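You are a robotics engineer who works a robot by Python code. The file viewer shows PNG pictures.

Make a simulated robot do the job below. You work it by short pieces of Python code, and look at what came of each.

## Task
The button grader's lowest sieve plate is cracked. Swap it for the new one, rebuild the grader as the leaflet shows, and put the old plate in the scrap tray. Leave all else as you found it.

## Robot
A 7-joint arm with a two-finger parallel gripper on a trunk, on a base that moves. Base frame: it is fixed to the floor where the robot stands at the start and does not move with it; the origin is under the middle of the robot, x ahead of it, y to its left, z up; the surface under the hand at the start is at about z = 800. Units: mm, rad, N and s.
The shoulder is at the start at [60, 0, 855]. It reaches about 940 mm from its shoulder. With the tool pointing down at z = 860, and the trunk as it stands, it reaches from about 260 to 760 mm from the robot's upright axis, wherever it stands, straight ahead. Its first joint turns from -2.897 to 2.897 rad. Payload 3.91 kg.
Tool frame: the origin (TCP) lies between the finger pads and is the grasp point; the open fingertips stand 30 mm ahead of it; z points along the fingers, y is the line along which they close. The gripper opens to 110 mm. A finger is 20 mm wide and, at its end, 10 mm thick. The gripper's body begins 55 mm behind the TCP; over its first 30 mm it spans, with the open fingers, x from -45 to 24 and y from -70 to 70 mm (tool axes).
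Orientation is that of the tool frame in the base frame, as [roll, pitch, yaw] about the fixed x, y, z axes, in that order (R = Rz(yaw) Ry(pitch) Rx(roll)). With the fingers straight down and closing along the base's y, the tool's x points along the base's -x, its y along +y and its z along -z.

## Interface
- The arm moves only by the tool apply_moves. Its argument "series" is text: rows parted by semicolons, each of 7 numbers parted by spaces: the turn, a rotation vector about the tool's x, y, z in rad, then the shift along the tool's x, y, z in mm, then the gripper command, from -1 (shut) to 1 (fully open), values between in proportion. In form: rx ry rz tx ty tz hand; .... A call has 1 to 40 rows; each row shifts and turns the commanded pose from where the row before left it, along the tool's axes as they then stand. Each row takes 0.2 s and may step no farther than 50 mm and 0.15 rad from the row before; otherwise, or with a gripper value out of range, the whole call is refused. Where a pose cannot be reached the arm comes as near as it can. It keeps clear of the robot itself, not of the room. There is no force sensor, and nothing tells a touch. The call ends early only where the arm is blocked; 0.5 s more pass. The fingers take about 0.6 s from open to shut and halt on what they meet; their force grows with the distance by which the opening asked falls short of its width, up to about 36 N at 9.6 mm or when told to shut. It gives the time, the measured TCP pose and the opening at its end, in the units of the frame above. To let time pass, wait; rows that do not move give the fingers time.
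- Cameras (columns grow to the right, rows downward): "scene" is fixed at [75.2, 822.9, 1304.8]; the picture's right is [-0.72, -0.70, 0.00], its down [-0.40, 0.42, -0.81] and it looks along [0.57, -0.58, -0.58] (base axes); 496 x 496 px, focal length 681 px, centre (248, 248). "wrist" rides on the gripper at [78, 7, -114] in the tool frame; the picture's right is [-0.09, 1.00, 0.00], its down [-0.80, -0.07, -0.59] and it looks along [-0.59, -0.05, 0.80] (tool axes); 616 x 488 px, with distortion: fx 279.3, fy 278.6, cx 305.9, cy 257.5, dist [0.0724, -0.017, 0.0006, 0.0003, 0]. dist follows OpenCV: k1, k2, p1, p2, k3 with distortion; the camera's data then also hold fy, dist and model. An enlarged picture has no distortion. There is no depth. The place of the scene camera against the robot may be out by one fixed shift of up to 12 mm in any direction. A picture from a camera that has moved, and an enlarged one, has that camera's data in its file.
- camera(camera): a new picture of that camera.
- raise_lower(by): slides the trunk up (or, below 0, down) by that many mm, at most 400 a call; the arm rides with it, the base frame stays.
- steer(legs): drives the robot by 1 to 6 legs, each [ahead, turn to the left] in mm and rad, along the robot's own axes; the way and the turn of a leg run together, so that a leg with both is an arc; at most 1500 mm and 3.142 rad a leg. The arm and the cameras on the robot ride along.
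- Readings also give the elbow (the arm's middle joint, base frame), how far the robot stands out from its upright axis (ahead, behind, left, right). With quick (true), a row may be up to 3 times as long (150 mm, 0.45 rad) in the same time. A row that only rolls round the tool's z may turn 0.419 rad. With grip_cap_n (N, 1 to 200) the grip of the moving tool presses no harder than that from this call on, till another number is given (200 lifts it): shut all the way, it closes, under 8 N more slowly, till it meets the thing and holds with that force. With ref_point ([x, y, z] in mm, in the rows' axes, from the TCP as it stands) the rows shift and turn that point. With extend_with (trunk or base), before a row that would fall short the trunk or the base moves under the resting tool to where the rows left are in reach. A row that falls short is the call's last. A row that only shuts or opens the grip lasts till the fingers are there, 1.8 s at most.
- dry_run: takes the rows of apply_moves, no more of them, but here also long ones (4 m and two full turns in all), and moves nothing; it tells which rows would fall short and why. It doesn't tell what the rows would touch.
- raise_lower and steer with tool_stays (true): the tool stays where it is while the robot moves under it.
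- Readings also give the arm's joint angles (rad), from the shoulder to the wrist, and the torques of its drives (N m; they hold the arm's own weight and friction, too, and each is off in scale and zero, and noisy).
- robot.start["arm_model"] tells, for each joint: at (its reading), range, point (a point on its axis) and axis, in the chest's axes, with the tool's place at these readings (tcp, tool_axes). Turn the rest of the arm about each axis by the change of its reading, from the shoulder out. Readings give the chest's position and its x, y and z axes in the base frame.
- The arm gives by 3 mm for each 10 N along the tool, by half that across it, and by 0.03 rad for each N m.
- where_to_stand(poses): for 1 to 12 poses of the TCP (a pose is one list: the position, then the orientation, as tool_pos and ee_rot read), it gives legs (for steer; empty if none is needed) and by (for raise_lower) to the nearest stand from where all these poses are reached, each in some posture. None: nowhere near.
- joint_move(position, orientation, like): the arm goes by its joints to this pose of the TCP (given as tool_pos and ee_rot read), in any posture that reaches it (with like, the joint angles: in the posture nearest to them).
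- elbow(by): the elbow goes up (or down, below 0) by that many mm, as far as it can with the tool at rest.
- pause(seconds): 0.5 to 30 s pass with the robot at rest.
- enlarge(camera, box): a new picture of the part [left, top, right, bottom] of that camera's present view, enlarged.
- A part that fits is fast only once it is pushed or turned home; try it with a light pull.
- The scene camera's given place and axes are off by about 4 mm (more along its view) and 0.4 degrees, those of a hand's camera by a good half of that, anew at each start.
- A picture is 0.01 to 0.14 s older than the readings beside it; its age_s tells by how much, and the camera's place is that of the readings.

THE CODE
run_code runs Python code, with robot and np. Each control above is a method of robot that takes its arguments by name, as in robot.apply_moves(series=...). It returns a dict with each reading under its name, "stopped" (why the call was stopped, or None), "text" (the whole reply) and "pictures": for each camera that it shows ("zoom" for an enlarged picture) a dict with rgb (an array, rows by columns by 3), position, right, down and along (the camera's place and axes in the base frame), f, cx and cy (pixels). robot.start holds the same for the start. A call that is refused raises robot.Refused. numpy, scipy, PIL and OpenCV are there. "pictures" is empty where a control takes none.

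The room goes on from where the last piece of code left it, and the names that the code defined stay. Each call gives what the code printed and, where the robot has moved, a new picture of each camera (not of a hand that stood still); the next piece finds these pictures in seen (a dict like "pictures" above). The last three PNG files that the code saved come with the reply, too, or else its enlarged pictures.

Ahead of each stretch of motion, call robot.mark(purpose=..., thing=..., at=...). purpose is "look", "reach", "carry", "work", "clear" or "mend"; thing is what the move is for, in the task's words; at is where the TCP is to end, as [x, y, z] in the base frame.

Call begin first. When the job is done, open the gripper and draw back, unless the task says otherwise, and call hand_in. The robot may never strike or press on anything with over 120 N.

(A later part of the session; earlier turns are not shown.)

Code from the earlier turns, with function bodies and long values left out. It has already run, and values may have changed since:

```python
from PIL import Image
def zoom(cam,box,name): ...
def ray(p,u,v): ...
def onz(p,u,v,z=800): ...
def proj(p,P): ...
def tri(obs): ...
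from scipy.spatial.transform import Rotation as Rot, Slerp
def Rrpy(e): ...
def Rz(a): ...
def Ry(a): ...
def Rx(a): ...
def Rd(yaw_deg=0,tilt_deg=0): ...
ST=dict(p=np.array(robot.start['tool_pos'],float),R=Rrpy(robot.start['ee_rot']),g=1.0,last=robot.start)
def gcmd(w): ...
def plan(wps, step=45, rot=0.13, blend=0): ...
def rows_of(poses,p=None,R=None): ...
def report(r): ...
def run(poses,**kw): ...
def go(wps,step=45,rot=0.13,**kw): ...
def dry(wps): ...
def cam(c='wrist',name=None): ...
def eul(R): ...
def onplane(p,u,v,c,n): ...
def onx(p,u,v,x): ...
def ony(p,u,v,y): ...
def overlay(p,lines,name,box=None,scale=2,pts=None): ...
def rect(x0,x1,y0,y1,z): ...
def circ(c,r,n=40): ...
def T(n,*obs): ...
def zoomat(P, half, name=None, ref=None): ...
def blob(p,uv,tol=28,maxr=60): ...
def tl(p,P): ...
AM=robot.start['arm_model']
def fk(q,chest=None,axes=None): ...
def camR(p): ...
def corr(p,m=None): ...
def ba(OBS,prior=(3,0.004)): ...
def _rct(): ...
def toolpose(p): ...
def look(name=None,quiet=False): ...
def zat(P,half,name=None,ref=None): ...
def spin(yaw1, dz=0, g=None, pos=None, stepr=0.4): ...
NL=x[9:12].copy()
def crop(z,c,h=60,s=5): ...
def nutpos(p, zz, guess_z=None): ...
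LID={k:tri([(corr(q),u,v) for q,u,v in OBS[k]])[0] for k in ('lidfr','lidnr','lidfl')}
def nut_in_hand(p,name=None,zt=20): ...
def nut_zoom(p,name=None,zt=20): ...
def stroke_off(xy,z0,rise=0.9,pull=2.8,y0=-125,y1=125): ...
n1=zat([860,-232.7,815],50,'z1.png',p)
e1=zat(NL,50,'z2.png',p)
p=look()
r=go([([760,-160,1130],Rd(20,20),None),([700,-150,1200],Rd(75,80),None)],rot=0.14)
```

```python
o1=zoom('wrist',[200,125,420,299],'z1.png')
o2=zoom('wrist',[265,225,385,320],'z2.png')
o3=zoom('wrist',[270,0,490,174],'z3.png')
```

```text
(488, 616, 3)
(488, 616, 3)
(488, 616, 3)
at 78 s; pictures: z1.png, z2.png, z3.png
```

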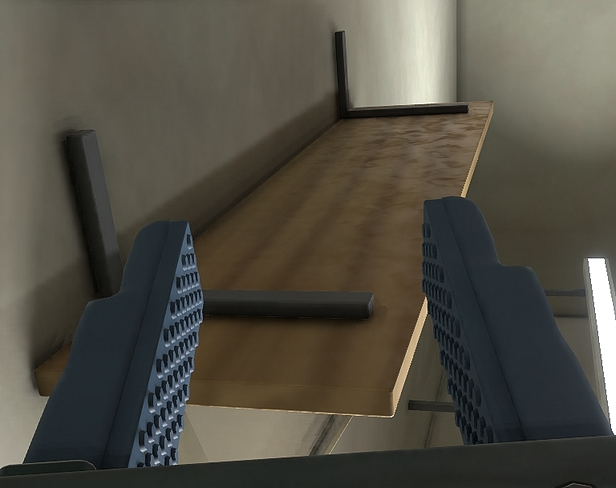

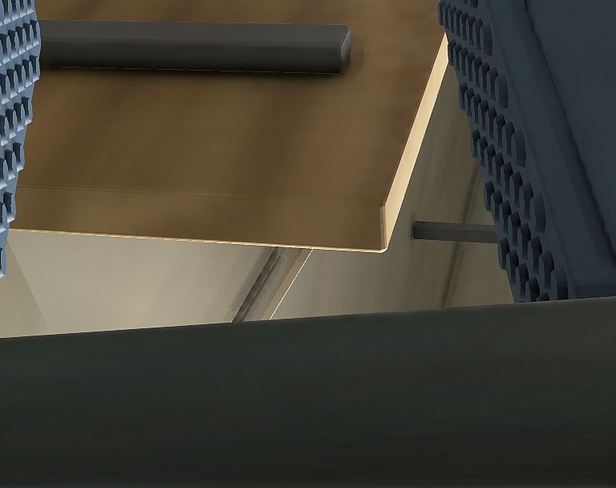

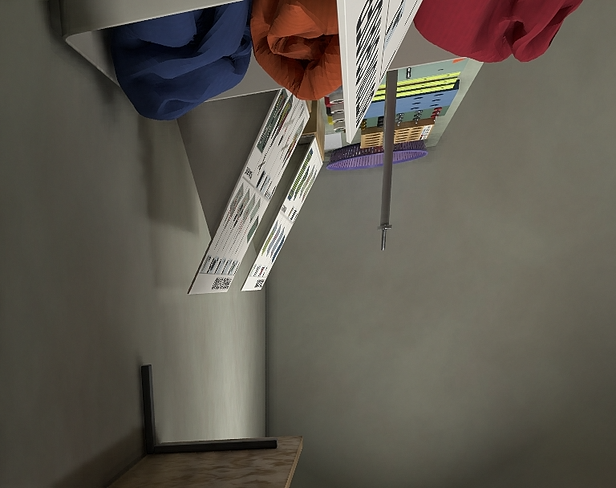

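```python
c_=corr(o1)
for xw in (950,955,962):
    A=onx(c_,35,368,xw);print('wall',xw,'near end at wall',A,'front corner',onz(c_,391,391,A[2]),'far front',onz(c_,492,102,A[2]),'top',ony(c_,392,416,A[1]))
    B=onx(c_,66,132,xw);print('  bracket low',B,'bracket tip',ony(c_,372,293,B[1]),ony(c_,372,319,B[1]))
print(onx(corr(o3),62,35,950),onz(corr(o3),120,100,950))
```

```text
wall 950 near end at wall [ 950.    92.  1341.3] front corner [ 732.6   88.8 1341.3] far front [ 738.1 1002.2 1341.3] top [ 733.2   92.  1358.3]
  bracket low [ 950.   178.9 1219. ] bracket tip [ 759.5  178.9 1322.8] [ 760.3  178.9 1340.4]
wall 955 near end at wall [ 955.    98.4 1344.8] front corner [ 733.8   95.1 1344.8] far front [ 739.4 1024.4 1344.8] top [ 734.4   98.4 1362.1]
  bracket low [ 955.   186.7 1220.3] bracket tip [ 761.2  186.7 1326. ] [ 762.   186.7 1343.8]
wall 962 near end at wall [ 962.   107.2 1349.6] front corner [ 735.5  103.8 1349.6] far front [ 741.2 1055.5 1349.6] top [ 736.1  107.2 1367.4]
  bracket low [ 962.   197.7 1222.2] bracket tip [ 763.6  197.7 1330.4] [ 764.4  197.7 1348.7]
[950.  665.  909.2] [919.5 754.9 950. ]
at 78 s; pictures: none, as the robot has not moved
```

```python
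Wv=p
for uv in [(169,125),(152,104),(147,37),(131,219),(123,227),(135,160),(79,250),(125,0)]:
    print(uv,onz(corr(Wv),*uv,800),onz(corr(Wv),*uv,825))
print('nutR',onz(corr(Wv),309,226.5,815),onz(corr(n1),304,240,815),'sidewall',onz(corr(Wv),0,242),onz(corr(Wv),150,298),'back',onz(corr(Wv),325,285))
CH=np.array([273.0,0.5,1153.5]);CAx=Rz(0.0072)
def fkw(q):
    P,t,R,a=fk(q);return P@CAx.T+CH,CAx@t+CH,CAx@R,a@CAx.T
def ikstep(q,p1,R1,W=np.ones(7),it=6):
    q=np.array(q,float)
    for _ in range(it):
        P,t,R,a=fkw(q)
        J=np.vstack([np.cross(a,(t-P)/1000).T,a.T]);e=np.concatenate([(p1-t)/1000,Rot.from_matrix(R1@R.T).as_rotvec()])
        q=q+W*(J.T@np.linalg.solve((J*W)@J.T+1e-6*np.eye(6),e))
    return q
q=[0.473,0.742,0.281,1.752,-0.298,0.689,-2.215]
for y in np.linspace(125,-125,12)[1:]: q=ikstep(q,np.array([841,-138.3,959.]),Rd(y))
print(np.round(q,2).tolist(),fkw(q)[0][3],' actual: [-0.271, 0.88, -0.763, 1.751, 0.785, 0.846, 1.323] 638 58 1374')
```

```text
(169, 125) [ 663.3 -225.2  800. ] [ 669.4 -214.6  825. ]
(152, 104) [ 642.5 -215.5  800. ] [ 650.1 -205.6  825. ]
(147, 37) [ 623.2 -162.7  800. ] [ 632.2 -156.6  825. ]
(131, 219) [ 660.9 -371.2  800. ] [ 667.2 -350.   825. ]
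(123, 227) [ 655.7 -390.4  800. ] [ 662.3 -367.7  825. ]
(135, 160) [ 643.7 -286.4  800. ] [ 651.2 -271.3  825. ]
(79, 250) [ 615.9 -465.9  800. ] [ 625.5 -437.7  825. ]
(125, 0) [ 601.  -148.4  800. ] [ 611.6 -143.3  825. ]
nutR [ 859.9 -234.   815. ] [ 860.6 -233.3  815. ] sidewall [ 528.1 -511.   800. ] [ 727.5 -508.   800. ] back [ 951.2 -316.6  800. ]
[-0.27, 0.88, -0.77, 1.75, 0.79, 0.85, 1.31] [ 639.1   59.1 1374.2]  actual: [-0.271, 0.88, -0.763, 1.751, 0.785, 0.846, 1.323] 638 58 1374
at 78 s; pictures: none, as the robot has not moved
```

```python
BOXES={'shelf':([733,90,1339],[955,1010,1363]),'brk':([757,174,1319],[955,206,1342]),'brk2':([928,174,1215],[955,206,1342]),'chest':([100,-170,945],[408,283,1028])}
def dbox(X,lo,hi): return np.linalg.norm(np.maximum(np.maximum(np.array(lo)-X,X-np.array(hi)),0),axis=1)
def dleaf(X):
    a=np.array([520,800.]);b=np.array([677,1063.]);d=b-a
    xz=X[:,[0,2]];t=np.clip((xz-a)@d/(d@d),0,1);e=np.linalg.norm(xz-a-t[:,None]*d,axis=1)
    dy=np.maximum(np.maximum(-66-X[:,1],X[:,1]-360),0);return np.hypot(e,dy)
def seg(a,b,n=12): return a+(b-a)*np.linspace(0,1,n)[:,None]
def parts(q):
    P,t,R,a=fkw(q)
    body=np.array([[x,y,z] for x in (-45,-10,24) for y in np.linspace(-55,55,5) for z in (-55,-75,-95,-112)],float)
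    return {'upper':(seg(P[1],P[3])[3:],58),'elb':(np.vstack([seg(P[3]-25*a[3],P[3]+25*a[3],3),seg(P[3],P[4],5)]),55),'fore':(seg(P[4],P[5],16),50),
      'wrist':(seg(P[5]-25*a[5],P[5]+25*a[5],3),48),'flange':(seg(P[5],t-115*R[:,2],5),40),'body':(t+body@R.T,0),'cam':(t+np.array([[82,y,-120] for y in(-8,7,22)])@R.T,30)}
def clear(q):
    out={}
    for n,(X,r) in parts(q).items():
        ds={k:dbox(X,*b).min()-r for k,b in BOXES.items() if not(k=='chest' and n=='upper')}
        ds['leaf']=dleaf(X).min()-r;ds['back']=951-X[:,0].max()-r;ds['side']=X[:,1].min()+508-r
        for k,v in ds.items():
            if k not in out or v<out[k][0]: out[k]=(v,n)
    return out
def sim(poses,q=None,verbose=True):
    q=np.array(ST['last']['joint angles'] if q is None else q,float);worst={}
    lo=np.array(AM['range'])[:,0];hi=np.array(AM['range'])[:,1];m=9
    for i,(p1,R1,g) in enumerate(poses):
        q=ikstep(q,p1,R1);m=min(m,(q-lo).min(),(hi-q).min())
        for k,(v,n) in clear(q).items():
            if k not in worst or v<worst[k][0]: worst[k]=(round(v),n,i)
    if verbose: print('  sim',{k:v for k,v in worst.items() if v[0]<70},'jmargin',round(m,2),'q',np.round(q,2).tolist(),'elbow',fkw(q)[0][3])
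    return q,worst
def planfrom(p,R,wps,**kw):
    sv=dict(ST);ST['p'],ST['R']=np.array(p,float),R
    try: return plan(wps,**kw)
    finally: ST.update(sv)
def spinposes(p,y0,y1): return [(np.array(p,float),Rd(y),0) for y in np.linspace(y0,y1,14)[1:]]
def swivel(q,dy):
    # null-space move until the elbow's y has changed by dy
    q=np.array(q,float);P,t0,R0,a=fkw(q);y1=P[3][1]+dy
    for _ in range(400):
        P,t,R,a=fkw(q)
        if (y1-P[3][1])*np.sign(dy)<=0: break
        J=np.vstack([np.cross(a,(t-P)/1000).T,a.T]);n=np.linalg.svd(J)[2][-1]
        s=np.sign((fkw(q+0.01*n)[0][3][1]-P[3][1])*dy);q=ikstep(q+0.01*s*n,t0,R0,it=2)
    return q
print('contact pose',{k:(round(v[0]),v[1]) for k,v in clear([-0.552,0.747,-0.745,1.88,0.689,0.803,1.524]).items()})
qn,_=sim(plan([([770,-140,1110],Rd(100,20),None),([830,-30,1020],Rd(120),None),([837.5,17,956],Rd(125),None)]))
for dy in (0,-40,-80,-120):
    q1=swivel(qn,dy) if dy else qn
    print(dy,np.round(q1,2).tolist(),fkw(q1)[0][3])
    for y1 in (-60,-90,-125): sim(spinposes([837.5,17,960],125,y1),q1)
```

```text
contact pose {'shelf': (-17, 'fore'), 'brk': (57, 'elb'), 'brk2': (130, 'wrist'), 'leaf': (76, 'body'), 'back': (39, 'cam'), 'side': (441, 'wrist'), 'chest': (345, 'body')}
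  sim {'shelf': (26, 'fore', 14), 'back': (30, 'cam', 14)} jmargin 0.27 q [-0.05, 0.69, -0.03, 1.83, 0.04, 0.62, -2.18] elbow [ 602.8   15.1 1423.4]
0 [-0.05, 0.69, -0.03, 1.83, 0.04, 0.62, -2.18] [ 602.8   15.1 1423.4]
  sim {'shelf': (-20, 'fore', 8), 'brk': (28, 'elb', 12), 'leaf': (48, 'cam', 7), 'back': (43, 'body', 11)} jmargin 0.73 q [-0.61, 0.86, -0.8, 1.83, 0.83, 0.83, 0.43] elbow [ 597.2  153.9 1382.8]
  sim {'shelf': (-20, 'fore', 7), 'brk': (19, 'elb', 12), 'leaf': (48, 'cam', 6), 'back': (43, 'body', 10)} jmargin 0.73 q [-0.67, 0.91, -0.91, 1.83, 0.93, 0.89, 0.88] elbow [ 596.9  175.1 1367.6]
  sim {'shelf': (-20, 'fore', 6), 'brk': (15, 'elb', 12), 'leaf': (48, 'cam', 5), 'back': (18, 'cam', 12)} jmargin 0.73 q [-0.73, 0.98, -1.02, 1.83, 1.03, 0.97, 1.43] elbow [ 596.6  197.4 1347.6]
-40 [0.13, 0.7, 0.2, 1.83, -0.22, 0.63, -1.97] [ 604.1  -25.3 1421.2]
  sim {'shelf': (-20, 'fore', 12), 'brk': (51, 'elb', 12), 'leaf': (48, 'cam', 7), 'back': (43, 'body', 11)} jmargin 0.73 q [-0.46, 0.77, -0.59, 1.83, 0.62, 0.73, 0.58] elbow [ 598.   112.3 1404.8]
  sim {'shelf': (-20, 'fore', 10), 'brk': (38, 'elb', 12), 'leaf': (48, 'cam', 6), 'back': (43, 'body', 10)} jmargin 0.73 q [-0.55, 0.81, -0.71, 1.83, 0.74, 0.78, 1.02] elbow [ 597.6  135.3 1393.8]
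  sim {'shelf': (-20, 'fore', 9), 'brk': (25, 'elb', 12), 'leaf': (48, 'cam', 5), 'back': (18, 'cam', 12)} jmargin 0.73 q [-0.63, 0.87, -0.84, 1.83, 0.87, 0.85, 1.54] elbow [ 597.1  161.2 1377.9]
-80 [0.3, 0.73, 0.44, 1.83, -0.47, 0.68, -1.77] [ 605.5  -65.7 1412.6]
  sim {'shelf': (-7, 'fore', 12), 'leaf': (48, 'cam', 7), 'back': (43, 'body', 11)} jmargin 0.73 q [-0.3, 0.71, -0.36, 1.83, 0.38, 0.67, 0.77] elbow [ 599.1   70.8 1418.3]
  sim {'shelf': (-16, 'fore', 12), 'brk': (62, 'elb', 12), 'leaf': (48, 'cam', 6), 'back': (43, 'body', 10)} jmargin 0.73 q [-0.39, 0.74, -0.49, 1.83, 0.52, 0.7, 1.19] elbow [ 598.5   93.6 1411.8]
  sim {'shelf': (-20, 'fore', 12), 'brk': (46, 'elb', 12), 'leaf': (48, 'cam', 5), 'back': (18, 'cam', 12)} jmargin 0.73 q [-0.49, 0.78, -0.63, 1.83, 0.66, 0.75, 1.68] elbow [ 597.9  120.4 1401.2]
-120 [0.45, 0.8, 0.65, 1.83, -0.69, 0.75, -1.6] [ 607.  -105.1 1397.5]
  sim {'shelf': (16, 'fore', 12), 'leaf': (48, 'cam', 7), 'back': (43, 'body', 11)} jmargin 0.73 q [-0.13, 0.68, -0.13, 1.83, 0.14, 0.63, 0.96] elbow [ 600.2   31.5 1424.6]
  sim {'shelf': (3, 'fore', 12), 'leaf': (48, 'cam', 6), 'back': (43, 'body', 10)} jmargin 0.73 q [-0.22, 0.7, -0.26, 1.83, 0.28, 0.65, 1.38] elbow [ 599.6   53.5 1421.8]
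  sim {'shelf': (-11, 'fore', 12), 'leaf': (48, 'cam', 5), 'back': (18, 'cam', 12)} jmargin 0.73 q [-0.34, 0.72, -0.41, 1.83, 0.44, 0.68, 1.86] elbow [ 598.8   79.7 1416.1]
at 78 s; pictures: none, as the robot has not moved
```

```python
for dy in (-160,-200,-240):
    q1=swivel(qn,dy)
    print('== swivel',dy,np.round(q1,2).tolist(),fkw(q1)[0][3])
    q2,_=sim(spinposes([837.5,17,962],125,-125),q1)
    print(' near tab, blue level and lifted')
    q3,_=sim(planfrom([837.5,17,956],Rd(125),[([755,-62,1000],Rd(91),None),([755,-62,866],None,None)]),q1)
    print(' stack')
    q4,_=sim(planfrom([755,-62,866],Rd(91),[([755,-62,985],None,None),([717,-370,985],None,None),([717,-370,850],None,None)]),q3)
    print(' new plate fetch')
    for zc in (980,):
        q5,_=sim(planfrom([755,-62,866],Rd(91),[([765,-62,zc],None,None),([765,125,zc],None,None),([765,212,900],None,None),([753,212,846],None,None)],step=20),q3)
```

```text
== swivel -160 [0.59, 0.89, 0.85, 1.83, -0.89, 0.85, -1.46] [ 608.7 -145.2 1373.8]
  sim {'shelf': (13, 'fore', 12), 'leaf': (48, 'cam', 5), 'back': (18, 'cam', 12)} jmargin 0.73 q [-0.15, 0.68, -0.16, 1.83, 0.17, 0.64, 2.07] elbow [ 599.    36.7 1425.2]
 near tab, blue level and lifted
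  sim {'leaf': (14, 'wrist', 7), 'back': (54, 'cam', 0)} jmargin 0.46 q [0.59, 0.87, 0.52, 2.08, -1.01, 0.47, -0.86] elbow [ 602.8 -154.5 1374.7]
 stack
  sim {'leaf': (17, 'body', 3), 'side': (26, 'cam', 12)} jmargin 0.46 q [1.21, 1.07, 0.61, 1.68, -0.9, 0.69, -1.69] elbow [ 479.4 -315.7 1309. ]
 new plate fetch
  sim {'shelf': (-6, 'elb', 20), 'brk': (48, 'fore', 21), 'leaf': (6, 'wrist', 24)} jmargin 0.47 q [-0.04, 0.97, 0.53, 1.92, -0.96, 0.53, -0.33] elbow [ 663.3   35.3 1342. ]
== swivel -200 [0.7, 1.02, 1.05, 1.83, -1.07, 0.99, -1.34] [ 610.5 -185.9 1337.8]
  sim {'shelf': (42, 'fore', 12), 'leaf': (48, 'cam', 5), 'back': (18, 'cam', 12)} jmargin 0.67 q [0.08, 0.68, 0.14, 1.83, -0.14, 0.64, 2.33] elbow [ 600.6  -13.6 1425.6]
 near tab, blue level and lifted
  sim {'leaf': (11, 'wrist', 7), 'back': (54, 'cam', 0)} jmargin 0.46 q [0.78, 0.98, 0.76, 2.08, -1.25, 0.65, -0.7] elbow [ 587.9 -212.  1342.2]
 stack
  sim {'leaf': (17, 'body', 3), 'side': (26, 'cam', 12)} jmargin 0.46 q [1.33, 1.17, 0.81, 1.68, -1.12, 0.83, -1.57] elbow [ 447.1 -341.2 1279.2]
 new plate fetch
  sim {'shelf': (23, 'elb', 20), 'leaf': (5, 'wrist', 24)} jmargin 0.47 q [0.12, 1.07, 0.75, 1.92, -1.2, 0.69, -0.18] elbow [ 680.3  -13.3 1311.6]
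== swivel -240 [0.79, 1.2, 1.25, 1.83, -1.27, 1.19, -1.25] [ 612.6 -225.4 1281.8]
  sim {'leaf': (48, 'cam', 5), 'back': (18, 'cam', 12)} jmargin 0.3 q [0.41, 0.76, 0.59, 1.83, -0.61, 0.73, 2.7] elbow [ 603.6  -92.7 1406.2]
 near tab, blue level and lifted
  sim {'leaf': (10, 'wrist', 7), 'back': (54, 'cam', 0)} jmargin 0.46 q [0.97, 1.2, 1.04, 2.08, -1.46, 0.94, -0.61] elbow [ 565.  -277.2 1274.7]
 stack
  sim {'leaf': (17, 'body', 3), 'side': (26, 'cam', 12)} jmargin 0.46 q [1.46, 1.33, 1.05, 1.68, -1.36, 1.04, -1.48] elbow [ 409.  -366.4 1225.5]
 new plate fetch
  sim {'shelf': (66, 'fore', 15), 'leaf': (4, 'wrist', 24)} jmargin 0.47 q [0.29, 1.26, 1.0, 1.92, -1.43, 0.94, -0.09] elbow [ 694.9  -71.2 1251.9]
at 78 s; pictures: none, as the robot has not moved
```

```python
wp1=[([790,-130,1040],Rd(75),None)]
qa,_=sim(plan(wp1,rot=0.145))
wp2=[([825,-50,1015],Rd(-20),None),([837.5,17,995],Rd(-125),None)]
for dy in (-100,-130,-150,-170):
    q1=swivel(qa,dy);print(dy,fkw(q1)[0][3],'by',fkw(q1)[0][3][2]-fkw(qa)[0][3][2])
    q2,_=sim(planfrom([790,-130,1040],Rd(75),wp2+[([837.5,17,956],None,None)],rot=0.145),q1)
    sim(spinposes([837.5,17,960],-125,125),q2)
robot.mark(purpose='reach',thing='left nut',at=[837.5,17,956])
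r=go(wp1,rot=0.145);p=look()
```

```text
sim {} jmargin 0.32 q [0.08, 0.49, -0.26, 1.91, 0.18, 0.76, -1.74] elbow [ 542.5  -24.  1471.8]
-100 [ 515.2 -124.4 1464.9] by -6.895600859297474
  sim {'shelf': (-3, 'elb', 25), 'leaf': (66, 'cam', 7), 'back': (18, 'cam', 24)} jmargin 0.66 q [-0.26, 0.71, -0.31, 1.83, 0.34, 0.65, 1.94] elbow [ 601.4   62.6 1418.1]
  sim {'shelf': (6, 'fore', 0), 'leaf': (48, 'cam', 6), 'back': (30, 'cam', 12)} jmargin 0.73 q [0.52, 0.83, 0.75, 1.83, -0.78, 0.8, -1.54] elbow [ 606.  -124.1 1389.6]
-130 [ 508.4 -154.8 1454.9] by -16.92975870508576
  sim {'shelf': (13, 'elb', 25), 'leaf': (66, 'cam', 7), 'back': (18, 'cam', 24)} jmargin 0.66 q [-0.14, 0.69, -0.15, 1.83, 0.17, 0.63, 2.08] elbow [ 602.2   35.1 1422.2]
  sim {'shelf': (22, 'fore', 0), 'leaf': (48, 'cam', 6), 'back': (30, 'cam', 12)} jmargin 0.73 q [0.61, 0.9, 0.88, 1.83, -0.91, 0.87, -1.45] elbow [ 607.2 -151.1 1371.5]
-150 [ 504.6 -174.4 1446.3] by -25.55951087579274
  sim {'shelf': (22, 'fore', 24), 'leaf': (66, 'cam', 7), 'back': (18, 'cam', 24)} jmargin 0.66 q [-0.07, 0.69, -0.06, 1.83, 0.06, 0.62, 2.16] elbow [ 602.7   19.  1423.3]
  sim {'shelf': (32, 'fore', 0), 'leaf': (48, 'cam', 6), 'back': (30, 'cam', 12)} jmargin 0.73 q [0.65, 0.94, 0.95, 1.83, -0.97, 0.92, -1.4] elbow [ 608.  -165.8 1359.6]
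-170 [ 500.9 -195.  1435.1] by -36.74254581781952
  sim {'shelf': (31, 'fore', 24), 'leaf': (66, 'cam', 7), 'back': (18, 'cam', 24)} jmargin 0.66 q [0.01, 0.69, 0.04, 1.83, -0.04, 0.62, 2.25] elbow [ 603.2    2.6 1423.4]
  sim {'shelf': (42, 'fore', 0), 'leaf': (48, 'cam', 6), 'back': (30, 'cam', 12)} jmargin 0.73 q [0.68, 0.99, 1.02, 1.83, -1.04, 0.97, -1.36] elbow [ 608.7 -179.5 1346.7]
t 80.1 pos [790.3, -130.2, 1040.3] err [ 0.3 -0.2  0.3] rerr(mrad) [ 4.2 -3.8  3.6] w 45.3 stop None
   q [0.079, 0.487, -0.239, 1.909, 0.168, 0.761, -1.731] tq [-0.25, -16.92, -1.04, -5.17, 0.03, -0.24, 0.12] elbow [539.4, -29.0, 1472.6]
   TRUE [ 790.3 -129.5 1040.2] err [0.3 0.5 0.2] rerr [ 3.2 -5.   4.7] tip [ 790.5 -129.4 1010.2]
at 80 s; pictures: scene, wrist
```

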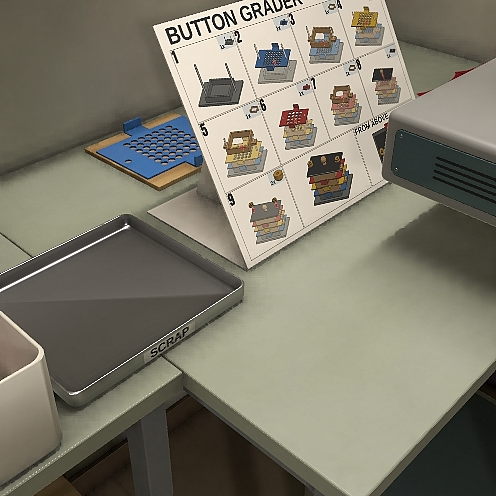

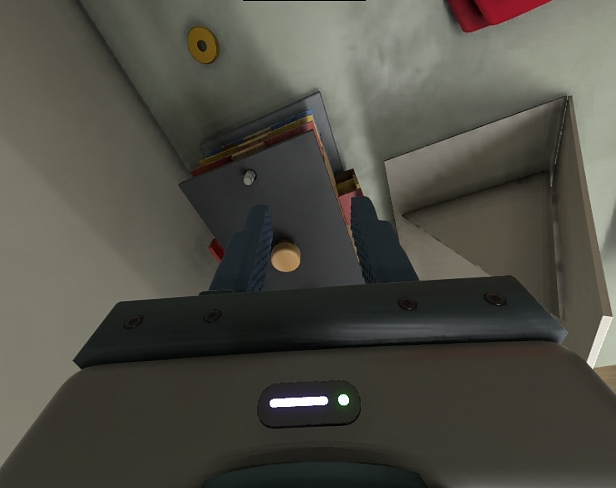

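```python
q0=np.array(ST['last']['joint angles'])
tp_=np.array([837.5,17,1000.]);R_=Rd(-125)
qg=ikstep([0.1,0.62,0.15,1.83,-0.13,0.72,2.35],tp_,R_,it=20)
qg=swivel(qg,-32-fkw(qg)[0][3][1]);print(np.round(qg,3).tolist(),fkw(qg)[0][3])
def simj(q0,q1):
    worst={}
    for s in np.linspace(0,1,21):
        q=q0+(q1-q0)*s
        for k,(v,n) in clear(q).items():
            if k not in worst or v<worst[k][0]: worst[k]=(round(v),n,round(s,2))
        if round(s*20)%4==0: print('   ',fkw(q)[1],fkw(q)[2][:,2]*100)
    print({k:v for k,v in worst.items() if v[0]<70})
simj(q0,qg)
q2,_=sim(planfrom(tp_,R_,[([837.5,17,956],None,None)]),qg)
q3,_=sim(spinposes([837.5,17,960],-125,125),q2)
```

```text
[0.178, 0.62, 0.267, 1.823, -0.232, 0.729, 2.404] [ 581.5  -32.  1441.6]
    [ 793.2 -121.8 1040.3] [   0.5    0.4 -100. ]
    [ 802.9  -96.2 1028.8] [  -1.4   -0.4 -100. ]
    [ 812.1  -69.6 1018.7] [  -2.3   -1.  -100. ]
    [ 821.   -41.8 1010.4] [  -2.3   -1.2 -100. ]
    [ 829.5  -13.  1004.1] [  -1.5   -0.9 -100. ]
    [ 837.5   17.  1000. ] [   0.    0. -100.]
{'shelf': (48, 'fore', np.float64(1.0)), 'leaf': (65, 'cam', np.float64(0.35)), 'back': (18, 'cam', np.float64(1.0))}
  sim {'shelf': (54, 'fore', 0), 'back': (18, 'cam', 0)} jmargin 0.57 q [0.16, 0.7, 0.24, 1.83, -0.26, 0.64, 2.43] elbow [ 604.3  -31.4 1420.3]
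  sim {'shelf': (62, 'fore', 0), 'leaf': (48, 'cam', 6), 'back': (30, 'cam', 12)} jmargin 0.73 q [0.74, 1.08, 1.14, 1.83, -1.15, 1.07, -1.3] elbow [ 610.1 -202.9 1319.5]
at 80 s; pictures: none, as the robot has not moved
```

```python
def jmove(p,R,like):
    r=robot.joint_move(position=[float(v) for v in p],orientation=eul(R),like=[float(v) for v in like])
    ST['p'],ST['R']=np.array(p,float),R;report(r)
    if r['stopped']: print(r['text']);raise RuntimeError('stopped')
    return r
r=jmove(tp_,R_,qg);ST['yaw']=-125
print(r['chest position'],r['chest axes'])
p=look();e3=zat(NL,50,'z1.png',p)
uv=proj(corr(e3),NL)[0];b=blob(e3,uv,40);print(uv,b,onz(corr(e3),b[0],b[1],937.3))
```

```text
t 85.3 pos [837.0, 16.9, 998.8] err [-0.5 -0.1 -1.2] rerr(mrad) [ 1.5 -3.   0.1] w 45.3 stop None
   q [0.173, 0.62, 0.279, 1.827, -0.244, 0.728, 2.416] tq [-0.87, -18.31, 1.49, -5.45, 0.0, -0.12, 0.11] elbow [582.7, -33.5, 1440.9]
[273.9, -0.6, 1153.9] [[1.0, -0.0072, -0.0001], [0.0072, 1.0, 0.0002], [0.0001, -0.0002, 1.0]]
   TRUE [ 836.1   17.  1000.7] err [-1.4  0.   0.7] rerr [-0.3 -1.3 -0.5] tip [836.1  17.  970.7]
[309.5 245.4] (np.float64(293.32417061611375), np.float64(228.12227488151657), np.float64(25.915899749917973)) [837.2  19.3 937.3]
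at 85 s; pictures: scene, wrist, z1.png
```

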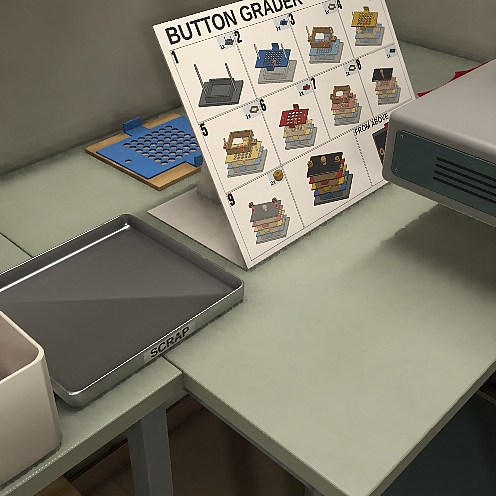

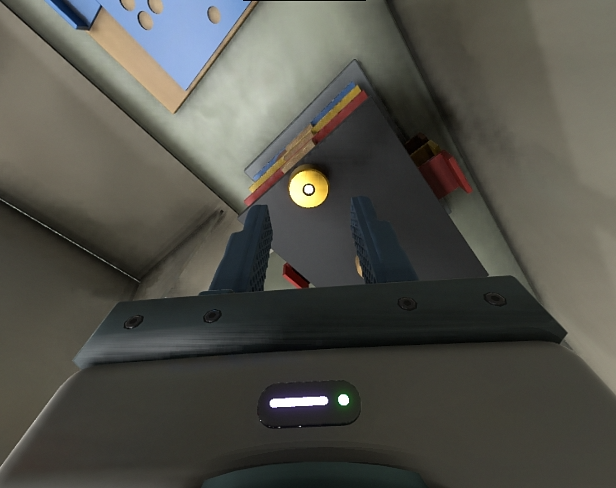

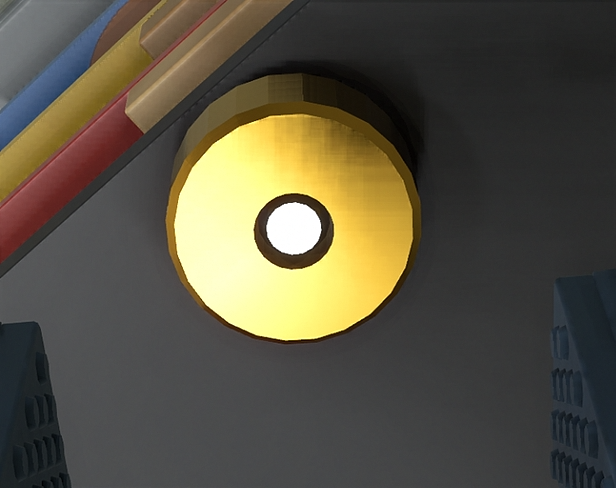

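```python
print(onz(corr(e1),307,232,937))
XL=[837.9,18.2]
r=go([([XL[0],XL[1],956.3],None,gcmd(38),22)])
p=look();z=nut_zoom(p,'z1.png')
uv=proj(corr(z),NL)[0];b=blob(z,uv,40);X=onz(corr(z),b[0],b[1],z['tp'][2]-19);print(b,'nut in tool',z['tR'].T@(X-z['tp']),'world',X-z['tp'])
```

```text
[838.   17.6 937. ]
t 86.2 pos [836.2, 17.5, 956.5] err [-1.7 -0.7  0.2] rerr(mrad) [-0.1 -1.9  0.1] w 38.4 stop None
   q [0.141, 0.696, 0.241, 1.838, -0.262, 0.637, 2.431] tq [-0.07, -19.54, 1.36, -4.47, 0.05, -0.27, 0.1] elbow [602.8, -32.7, 1421.9]
   TRUE [835.7  16.6 957. ] err [-2.2 -1.6  0.7] rerr [-0.9 -1.1  2.1] tip [835.8  16.6 927. ]
(np.float64(316.6197889182058), np.float64(219.9292875989446), np.float64(34.73318972735684)) nut in tool [ 2.9  0.9 19. ] world [  2.4   1.8 -19. ]
at 86 s; pictures: scene, wrist, z1.png
```

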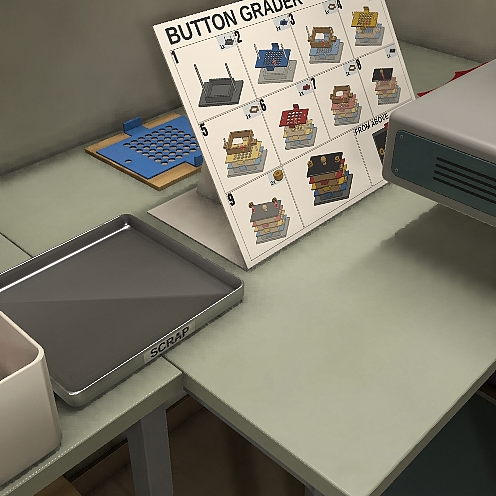

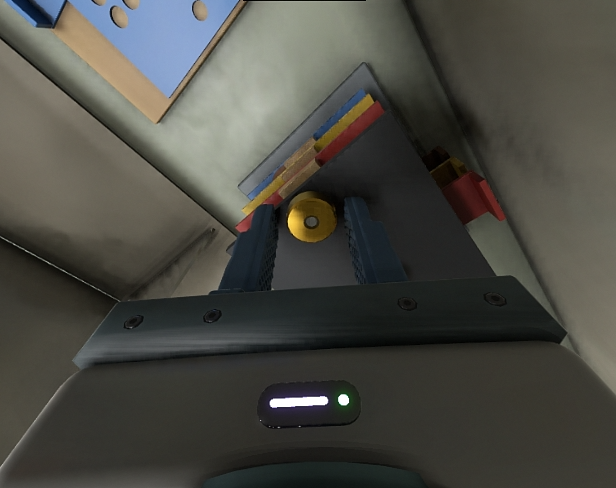

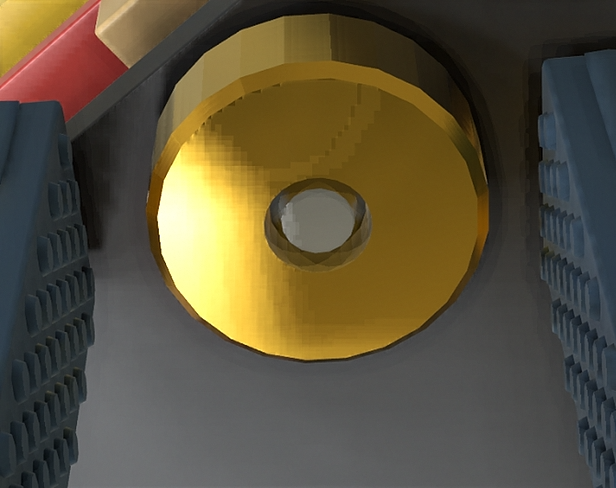

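```python
XL=[839.0,19.0]
r=go([([XL[0],XL[1],955.8],None,gcmd(31))]);r=go([(None,None,-1)])
robot.mark(purpose='work',thing='left nut (unscrew)',at=[838,18,960])
r=spin(125,dz=1.2);turnL=250
p=look();zs=[nut_zoom(p)['rgb']]
def stroke_off(xy,z0,rise=0.9,pull=0,y0=-125,y1=125):
    run([(np.array([xy[0],xy[1],z0]),ST['R'],ST['g']),(np.array([xy[0],xy[1],z0]),ST['R'],gcmd(38))])
    q,w=sim(spinposes(ST['p'],ST['yaw'],y0),verbose=False);assert w['shelf'][0]>25,w
    spin(y0)
    go([(None,None,-1)])
    pa=look(quiet=True);z=nut_zoom(pa)
    r=spin(y1,dz=rise+pull)
    pb=look()
    ez=0.5*(ST['err'][2]+r['tool_pos'][2]-ST['p'][2])
    print('   ez',round(ez,2),'tq2',r['joint torques'][1],'shelf',w['shelf'])
    return z,nut_zoom(pb),ez,r['joint torques'][1]
zn=956.6
za,zb,ez,tq=stroke_off(XL,zn);turnL+=250
Image.fromarray(np.hstack([zs[0],za['rgb'],zb['rgb']])).save('z1.png')
```

```text
t 87.0 pos [837.6, 18.1, 955.6] err [-1.4 -0.9 -0.2] rerr(mrad) [-0.1 -1.9  0.1] w 31.3 stop None
   q [0.138, 0.702, 0.241, 1.831, -0.262, 0.637, 2.433] tq [-0.11, -19.45, 1.37, -4.58, 0.05, -0.21, 0.1] elbow [605.6, -32.3, 1421.8]
t 87.6 pos [837.3, 18.3, 955.5] err [-1.7 -0.7 -0.3] rerr(mrad) [-0.1 -1.9  0.1] w 26.6 stop None
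   q [0.138, 0.702, 0.241, 1.831, -0.262, 0.639, 2.433] tq [-0.15, -19.72, 0.99, -5.02, -0.02, -0.38, 0.08] elbow [605.6, -32.3, 1421.8]
t 90.3 pos [839.9, 18.5, 956.4] err [ 0.9 -0.5 -0.6] rerr(mrad) [-2.6  0.1  6.9] w 25.3 stop None
   q [0.71, 1.075, 1.119, 1.829, -1.147, 1.058, -1.306] tq [-0.97, -18.87, 7.98, -2.1, 0.33, -0.27, 0.05] elbow [613.9, -202.4, 1322.0]
   TRUE [837.9  17.2 956.2] err [-1.1 -1.8 -0.8] rerr [-2.5  0.   5.1] tip [837.9  17.2 926.2]
t 90.9 pos [838.6, 19.8, 954.4] err [-0.4  0.8 -2.2] rerr(mrad) [-1.3 -1.6 -1.1] w 38.1 stop None
   q [0.707, 1.075, 1.117, 1.829, -1.145, 1.058, -1.295] tq [-0.15, -19.03, 6.99, -2.68, 0.03, -0.15, 0.13] elbow [615.8, -197.9, 1320.5]
t 93.6 pos [839.6, 18.0, 955.9] err [ 0.6 -1.  -0.7] rerr(mrad) [-0.1 -1.9 -2.9] w 38.1 stop None
   q [0.136, 0.703, 0.239, 1.829, -0.262, 0.639, 2.436] tq [-0.6, -19.12, 1.43, -4.41, 0.0, -0.26, 0.05] elbow [605.3, -31.1, 1418.5]
t 94.1 pos [839.0, 19.2, 955.4] err [ 0.   0.2 -1.2] rerr(mrad) [0.3 0.5 0.1] w 26.8 stop None
   q [0.136, 0.703, 0.239, 1.829, -0.262, 0.639, 2.436] tq [0.58, -19.5, 0.82, -5.53, -0.17, -0.54, 0.05] elbow [605.3, -31.1, 1418.5]
t 96.7 pos [838.8, 17.7, 957.4] err [-0.2 -1.3 -0.1] rerr(mrad) [-3.9  0.4 -4.1] w 26.8 stop None
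   q [0.714, 1.082, 1.129, 1.829, -1.154, 1.068, -1.292] tq [-1.53, -18.04, 8.22, -2.93, 0.15, -0.66, 0.04] elbow [614.6, -203.3, 1317.9]
   TRUE [837.6  17.4 957. ] err [-1.4 -1.6 -0.5] rerr [-5.3  0.9 -2. ] tip [837.6  17.2 927. ]
   ez -0.31 tq2 -18.04 shelf (56, 'fore', 12)
at 97 s; pictures: scene, wrist, z1.png
```

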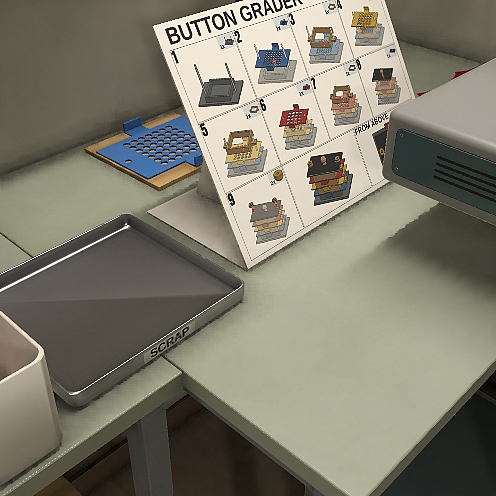

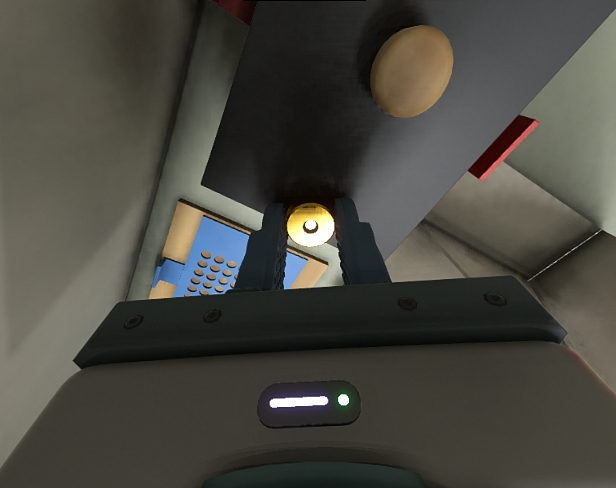

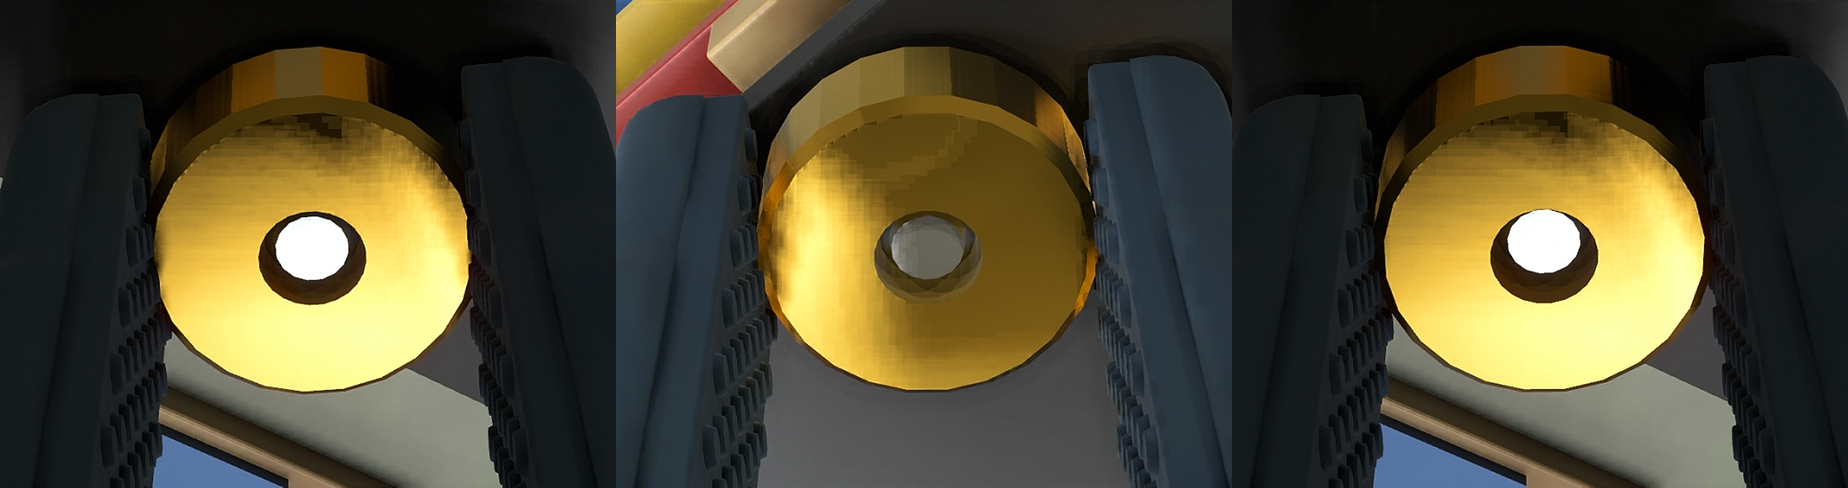

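```python
XL=[838.6,18.4];zs=[]
for i in range(4):
    zn+=0.85
    pull=2.8 if turnL>=1000 else 0
    za,zb,ez,tq=stroke_off(XL,zn,pull=pull);turnL+=250;zs.append(zb['rgb'])
    if pull and ez>-2.3: break
print(turnL,zn)
Image.fromarray(np.hstack(zs[-2:])).save('z1.png')
```

```text
t 97.6 pos [839.7, 18.8, 958.9] err [1.1 0.4 1.4] rerr(mrad) [-4.5  1.2 -2.1] w 37.9 stop None
   q [0.716, 1.08, 1.129, 1.829, -1.15, 1.07, -1.295] tq [-0.12, -18.33, 7.29, -2.78, 0.06, -0.12, 0.12] elbow [612.3, -205.5, 1317.7]
t 100.4 pos [839.5, 18.7, 957.3] err [ 0.9  0.3 -0.2] rerr(mrad) [ 4.4 -2.4 -5.9] w 37.9 stop None
   q [0.164, 0.705, 0.272, 1.827, -0.286, 0.646, 2.456] tq [0.03, -18.89, 1.77, -4.44, -0.02, -0.23, 0.06] elbow [604.9, -37.0, 1419.3]
t 101.0 pos [839.0, 19.1, 956.5] err [ 0.4  0.7 -1. ] rerr(mrad) [3.9 0.4 3.1] w 25.3 stop None
   q [0.164, 0.707, 0.274, 1.829, -0.288, 0.646, 2.449] tq [0.3, -19.55, 1.29, -5.11, -0.08, -0.39, 0.07] elbow [605.5, -34.7, 1419.0]
t 103.7 pos [838.7, 17.8, 958.0] err [ 0.1 -0.6 -0.4] rerr(mrad) [-2.2 -2.1  8.9] w 25.3 stop None
   q [0.717, 1.075, 1.127, 1.831, -1.148, 1.063, -1.306] tq [0.08, -20.06, 8.55, -4.01, -0.19, -0.31, 0.07] elbow [609.6, -201.0, 1321.9]
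   TRUE [837.   17.3 957.5] err [-1.6 -1.1 -0.8] rerr [-4.8 -1.4  7.1] tip [837.   17.1 927.5]
   ez -0.59 tq2 -20.06 shelf (58, 'fore', 12)
t 104.6 pos [841.0, 18.7, 957.8] err [ 2.4  0.3 -0.5] rerr(mrad) [-3.2 -4.2 -4.1] w 38.2 stop None
   q [0.721, 1.086, 1.14, 1.829, -1.159, 1.075, -1.292] tq [-0.46, -19.07, 7.32, -2.68, 0.07, -0.19, 0.11] elbow [611.2, -203.5, 1316.3]
t 107.3 pos [836.4, 17.7, 960.1] err [-2.2 -0.7  1.8] rerr(mrad) [-1.2  0.1 -1.9] w 38.2 stop None
   q [0.18, 0.7, 0.291, 1.836, -0.312, 0.649, 2.475] tq [-0.02, -19.37, 1.79, -4.5, -0.03, -0.19, 0.04] elbow [604.3, -40.7, 1421.3]
t 107.9 pos [836.9, 17.3, 960.0] err [-1.7 -1.1  1.7] rerr(mrad) [-1.2  0.1  0.1] w 26.7 stop None
   q [0.178, 0.702, 0.291, 1.834, -0.314, 0.651, 2.475] tq [-0.13, -18.66, 1.82, -4.85, 0.15, -0.12, 0.04] elbow [603.7, -40.7, 1418.0]
t 110.5 pos [837.6, 19.2, 960.6] err [-1.   0.8  1.4] rerr(mrad) [0.7 2.5 1.9] w 26.7 stop None
   q [0.726, 1.089, 1.148, 1.831, -1.157, 1.08, -1.297] tq [1.02, -19.44, 6.81, -4.32, -0.85, -0.03, 0.04] elbow [611.9, -204.6, 1316.7]
   TRUE [836.4  18.8 959. ] err [-2.2  0.4 -0.2] rerr [1.3 0.9 4.4] tip [836.4  18.8 929. ]
   ez 0.61 tq2 -19.44 shelf (60, 'fore', 12)
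t 111.6 pos [839.0, 18.6, 959.1] err [ 0.4  0.2 -0.1] rerr(mrad) [0.7 2.5 1.9] w 37.9 stop None
   q [0.726, 1.089, 1.147, 1.829, -1.155, 1.08, -1.3] tq [-0.36, -18.96, 7.35, -2.61, 0.05, -0.18, 0.12] elbow [611.9, -204.6, 1316.7]
t 114.3 pos [838.6, 18.9, 959.7] err [0.  0.5 0.5] rerr(mrad) [-4.8  0.2 -1.9] w 37.9 stop None
   q [0.169, 0.7, 0.283, 1.831, -0.307, 0.654, 2.475] tq [0.24, -19.88, 1.84, -4.44, 0.1, -0.16, 0.06] elbow [603.3, -38.3, 1422.2]
t 115.2 pos [838.4, 18.7, 960.1] err [-0.2  0.3  0.9] rerr(mrad) [-2.   0.7 -1.9] w 26.0 stop None
   q [0.171, 0.7, 0.284, 1.831, -0.305, 0.656, 2.471] tq [-0.08, -18.85, 1.53, -4.76, 0.0, -0.3, 0.05] elbow [602.7, -40.3, 1420.2]
t 117.8 pos [838.5, 18.6, 959.9] err [-0.1  0.2 -3. ] rerr(mrad) [-0.3  0.5  0.9] w 25.1 stop None
   q [0.728, 1.091, 1.155, 1.829, -1.159, 1.089, -1.295] tq [0.37, -19.9, 7.92, -3.98, -0.21, -0.25, 0.1] elbow [610.7, -208.3, 1314.1]
   TRUE [837.6  17.4 960.8] err [-1.  -1.  -2.1] rerr [-0.9  0.4  2.5] tip [837.5  17.4 930.8]
   ez -2.52 tq2 -19.9 shelf (60, 'fore', 12)
t 118.6 pos [838.3, 17.9, 957.8] err [-0.3 -0.5 -2.2] rerr(mrad) [-0.3  0.5 -1.1] w 37.9 stop None
   q [0.726, 1.093, 1.15, 1.827, -1.159, 1.087, -1.297] tq [-0.53, -19.09, 7.31, -2.44, 0.0, -0.22, 0.13] elbow [611.1, -204.8, 1315.5]
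t 121.3 pos [838.6, 18.9, 960.7] err [0.  0.5 0.7] rerr(mrad) [ 0.1  1.9 -4.9] w 37.9 stop None
   q [0.18, 0.703, 0.295, 1.826, -0.311, 0.658, 2.475] tq [0.15, -19.41, 2.02, -4.52, -0.01, -0.16, 0.05] elbow [602.6, -40.9, 1422.7]
t 121.8 pos [838.3, 19.1, 960.2] err [-0.3  0.7  0.2] rerr(mrad) [ 2.6  3.8 -0.9] w 27.0 stop None
   q [0.18, 0.705, 0.297, 1.826, -0.311, 0.658, 2.475] tq [0.29, -18.47, 1.57, -5.11, -0.04, -0.39, 0.05] elbow [603.3, -39.7, 1420.3]
t 124.5 pos [839.5, 17.2, 963.2] err [ 0.9 -1.2 -0.5] rerr(mrad) [-0.5 -1.1  5.9] w 27.0 stop None
   q [0.735, 1.096, 1.168, 1.829, -1.162, 1.098, -1.3] tq [-2.14, -19.16, 8.15, -3.97, 0.04, -0.43, 0.07] elbow [611.3, -205.7, 1315.5]
   TRUE [837.4  18.3 963. ] err [-1.2 -0.1 -0.7] rerr [ 2.2 -0.8  6.9] tip [837.4  18.4 933. ]
   ez -0.59 tq2 -19.16 shelf (61, 'fore', 12)
1500 960.0000000000001
at 125 s; pictures: scene, wrist, z1.png
```

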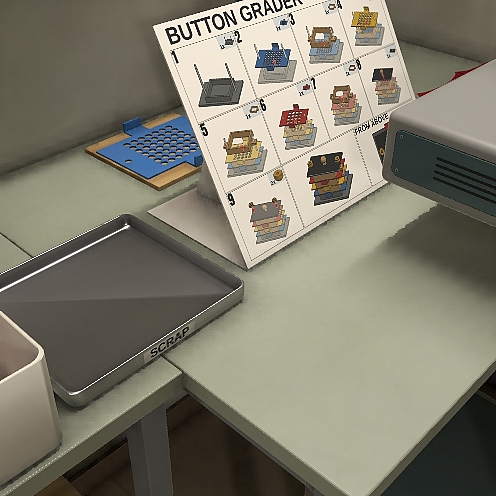

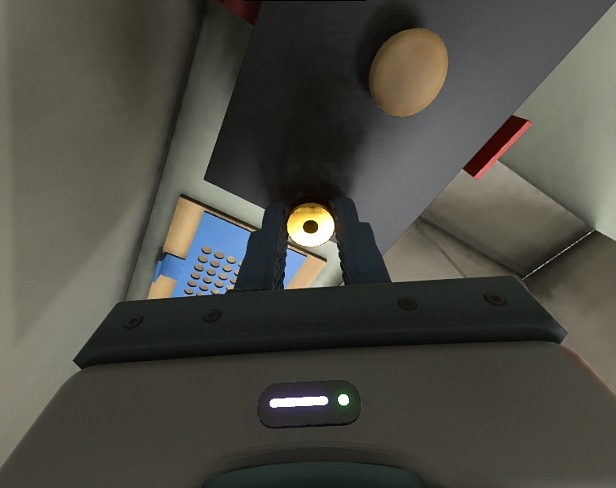

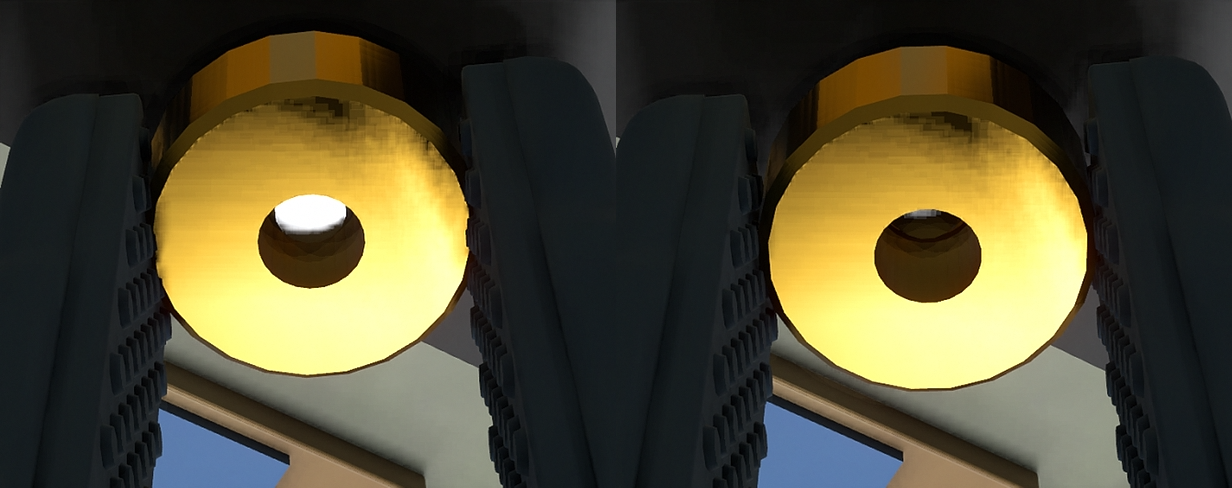

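```python
wp=[([838.4,18.3,973],None,None,10),([838,15,1000],None,None,27),([815,-170,1000],Rd(100),None),([802,-228,965],Rd(90),None),([800,-232,870],None,None,35),([800,-232,842],None,None,20),([800,-232,833.6],None,None,8)]
q,w=sim(plan(wp))
assert min(v[0] for v in w.values())>20
robot.mark(purpose='carry',thing='left nut',at=[800,-232,833])
r=go(wp);p=look();ST['yaw']=90
robot.mark(purpose='clear',thing='left nut',at=[800,-232,875])
r=go([(None,None,gcmd(42))])
r=go([([800,-232,880],None,None,46)])
p=look();n2=zat([800,-232,815],50,'z1.png',p);n1b=zat([860,-233,815],50,'z2.png',p)
```

```text
sim {'back': (29, 'cam', 0)} jmargin 0.72 q [1.1, 1.26, 0.91, 1.72, -1.29, 0.9, -1.15] elbow [ 529.5 -312.3 1249.1]
t 128.4 pos [801.2, -233.3, 833.7] err [ 1.2 -1.3  0.1] rerr(mrad) [4.  1.6 4.8] w 0.2 stop None
   q [1.082, 1.257, 0.906, 1.714, -1.279, 0.897, -1.164] tq [-0.5, -20.49, 6.79, -2.0, 0.11, -0.15, 0.06] elbow [530.6, -312.0, 1247.8]
   TRUE [ 800.  -233.5  835.1] err [-0.  -1.5  1.5] rerr [3.4 1.4 4.7] tip [ 799.9 -233.4  805.1]
t 128.9 pos [801.3, -233.5, 833.3] err [ 1.3 -1.5 -0.3] rerr(mrad) [ 4.   1.6 -3.2] w 42.1 stop None
   q [1.082, 1.257, 0.904, 1.714, -1.278, 0.895, -1.159] tq [-0.3, -20.28, 7.09, -2.11, 0.1, -0.11, 0.05] elbow [527.9, -313.1, 1246.4]
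t 129.8 pos [801.5, -230.5, 880.1] err [1.5 1.5 0.1] rerr(mrad) [ 2.   1.6 -1.2] w 42.1 stop None
   q [1.112, 1.18, 0.967, 1.752, -1.215, 0.946, -1.178] tq [-0.19, -19.79, 6.8, -2.58, 0.1, -0.08, 0.05] elbow [520.2, -309.0, 1276.5]
   TRUE [ 799.  -230.5  879.3] err [-1.   1.5 -0.7] rerr [3.9 1.2 0.5] tip [ 799.  -230.3  849.3]
at 130 s; pictures: scene, wrist, z1.png, z2.png
```

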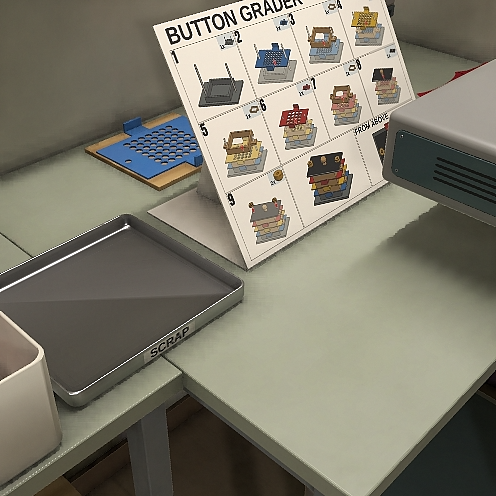

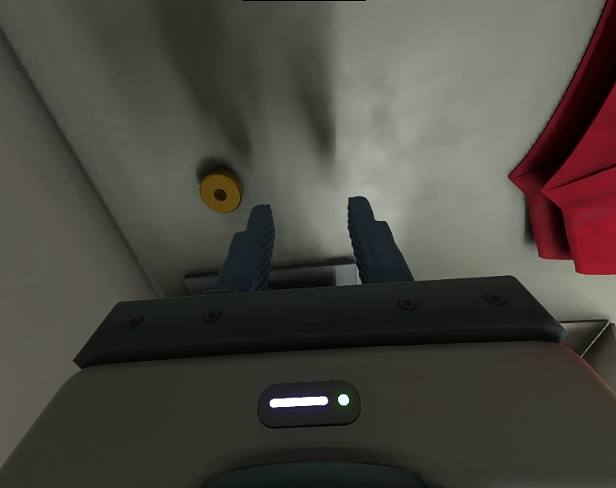

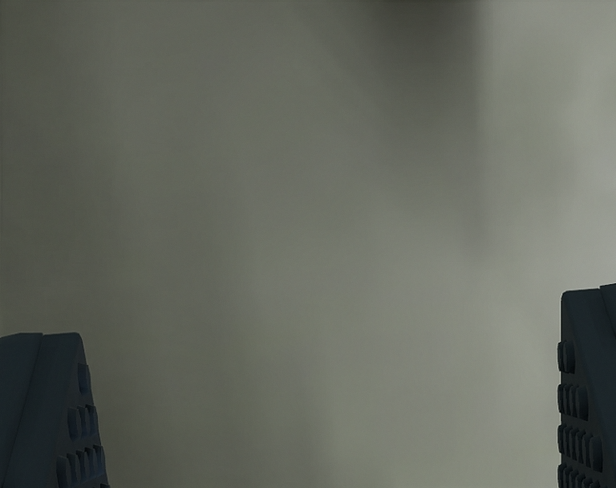

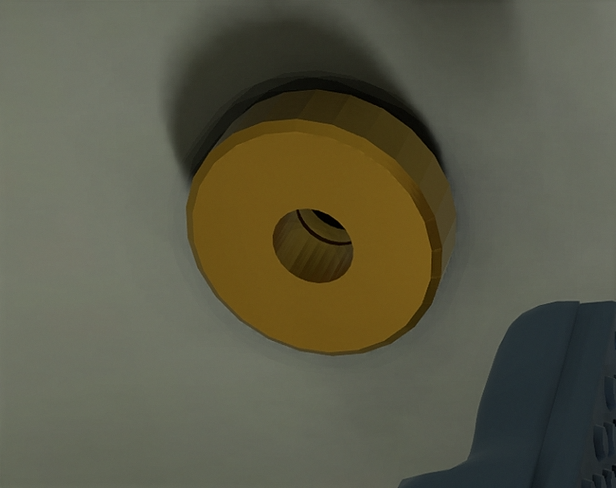

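```python
robot.mark(purpose='mend',thing='left nut (lost from the grip)',at=[830,-70,1050])
wp=[([805,-222,1000],None,None),([830,-70,1050],None,gcmd(60))]
q,w=sim(plan(wp))
r=go(wp);p=look();z=zat(NL,70,'z1.png',p)
```

```text
sim {'back': (59, 'wrist', 6)} jmargin 0.75 q [0.95, 0.9, 1.21, 1.81, -0.94, 1.15, -0.98] elbow [ 540.4 -227.2 1379. ]
t 131.7 pos [829.9, -71.5, 1049.4] err [-0.1 -1.5 -0.6] rerr(mrad) [-3.  -3.6 -2.2] w 60.0 stop None
   q [0.944, 0.902, 1.216, 1.81, -0.944, 1.147, -0.972] tq [0.19, -16.7, 6.7, -4.29, 0.11, -0.2, 0.05] elbow [538.0, -230.5, 1379.8]
   TRUE [ 829.8  -71.1 1050.5] err [-0.2 -1.1  0.5] rerr [-4.5 -3.2 -0.7] tip [ 829.9  -71.2 1020.5]
at 132 s; pictures: scene, wrist, z1.png
```

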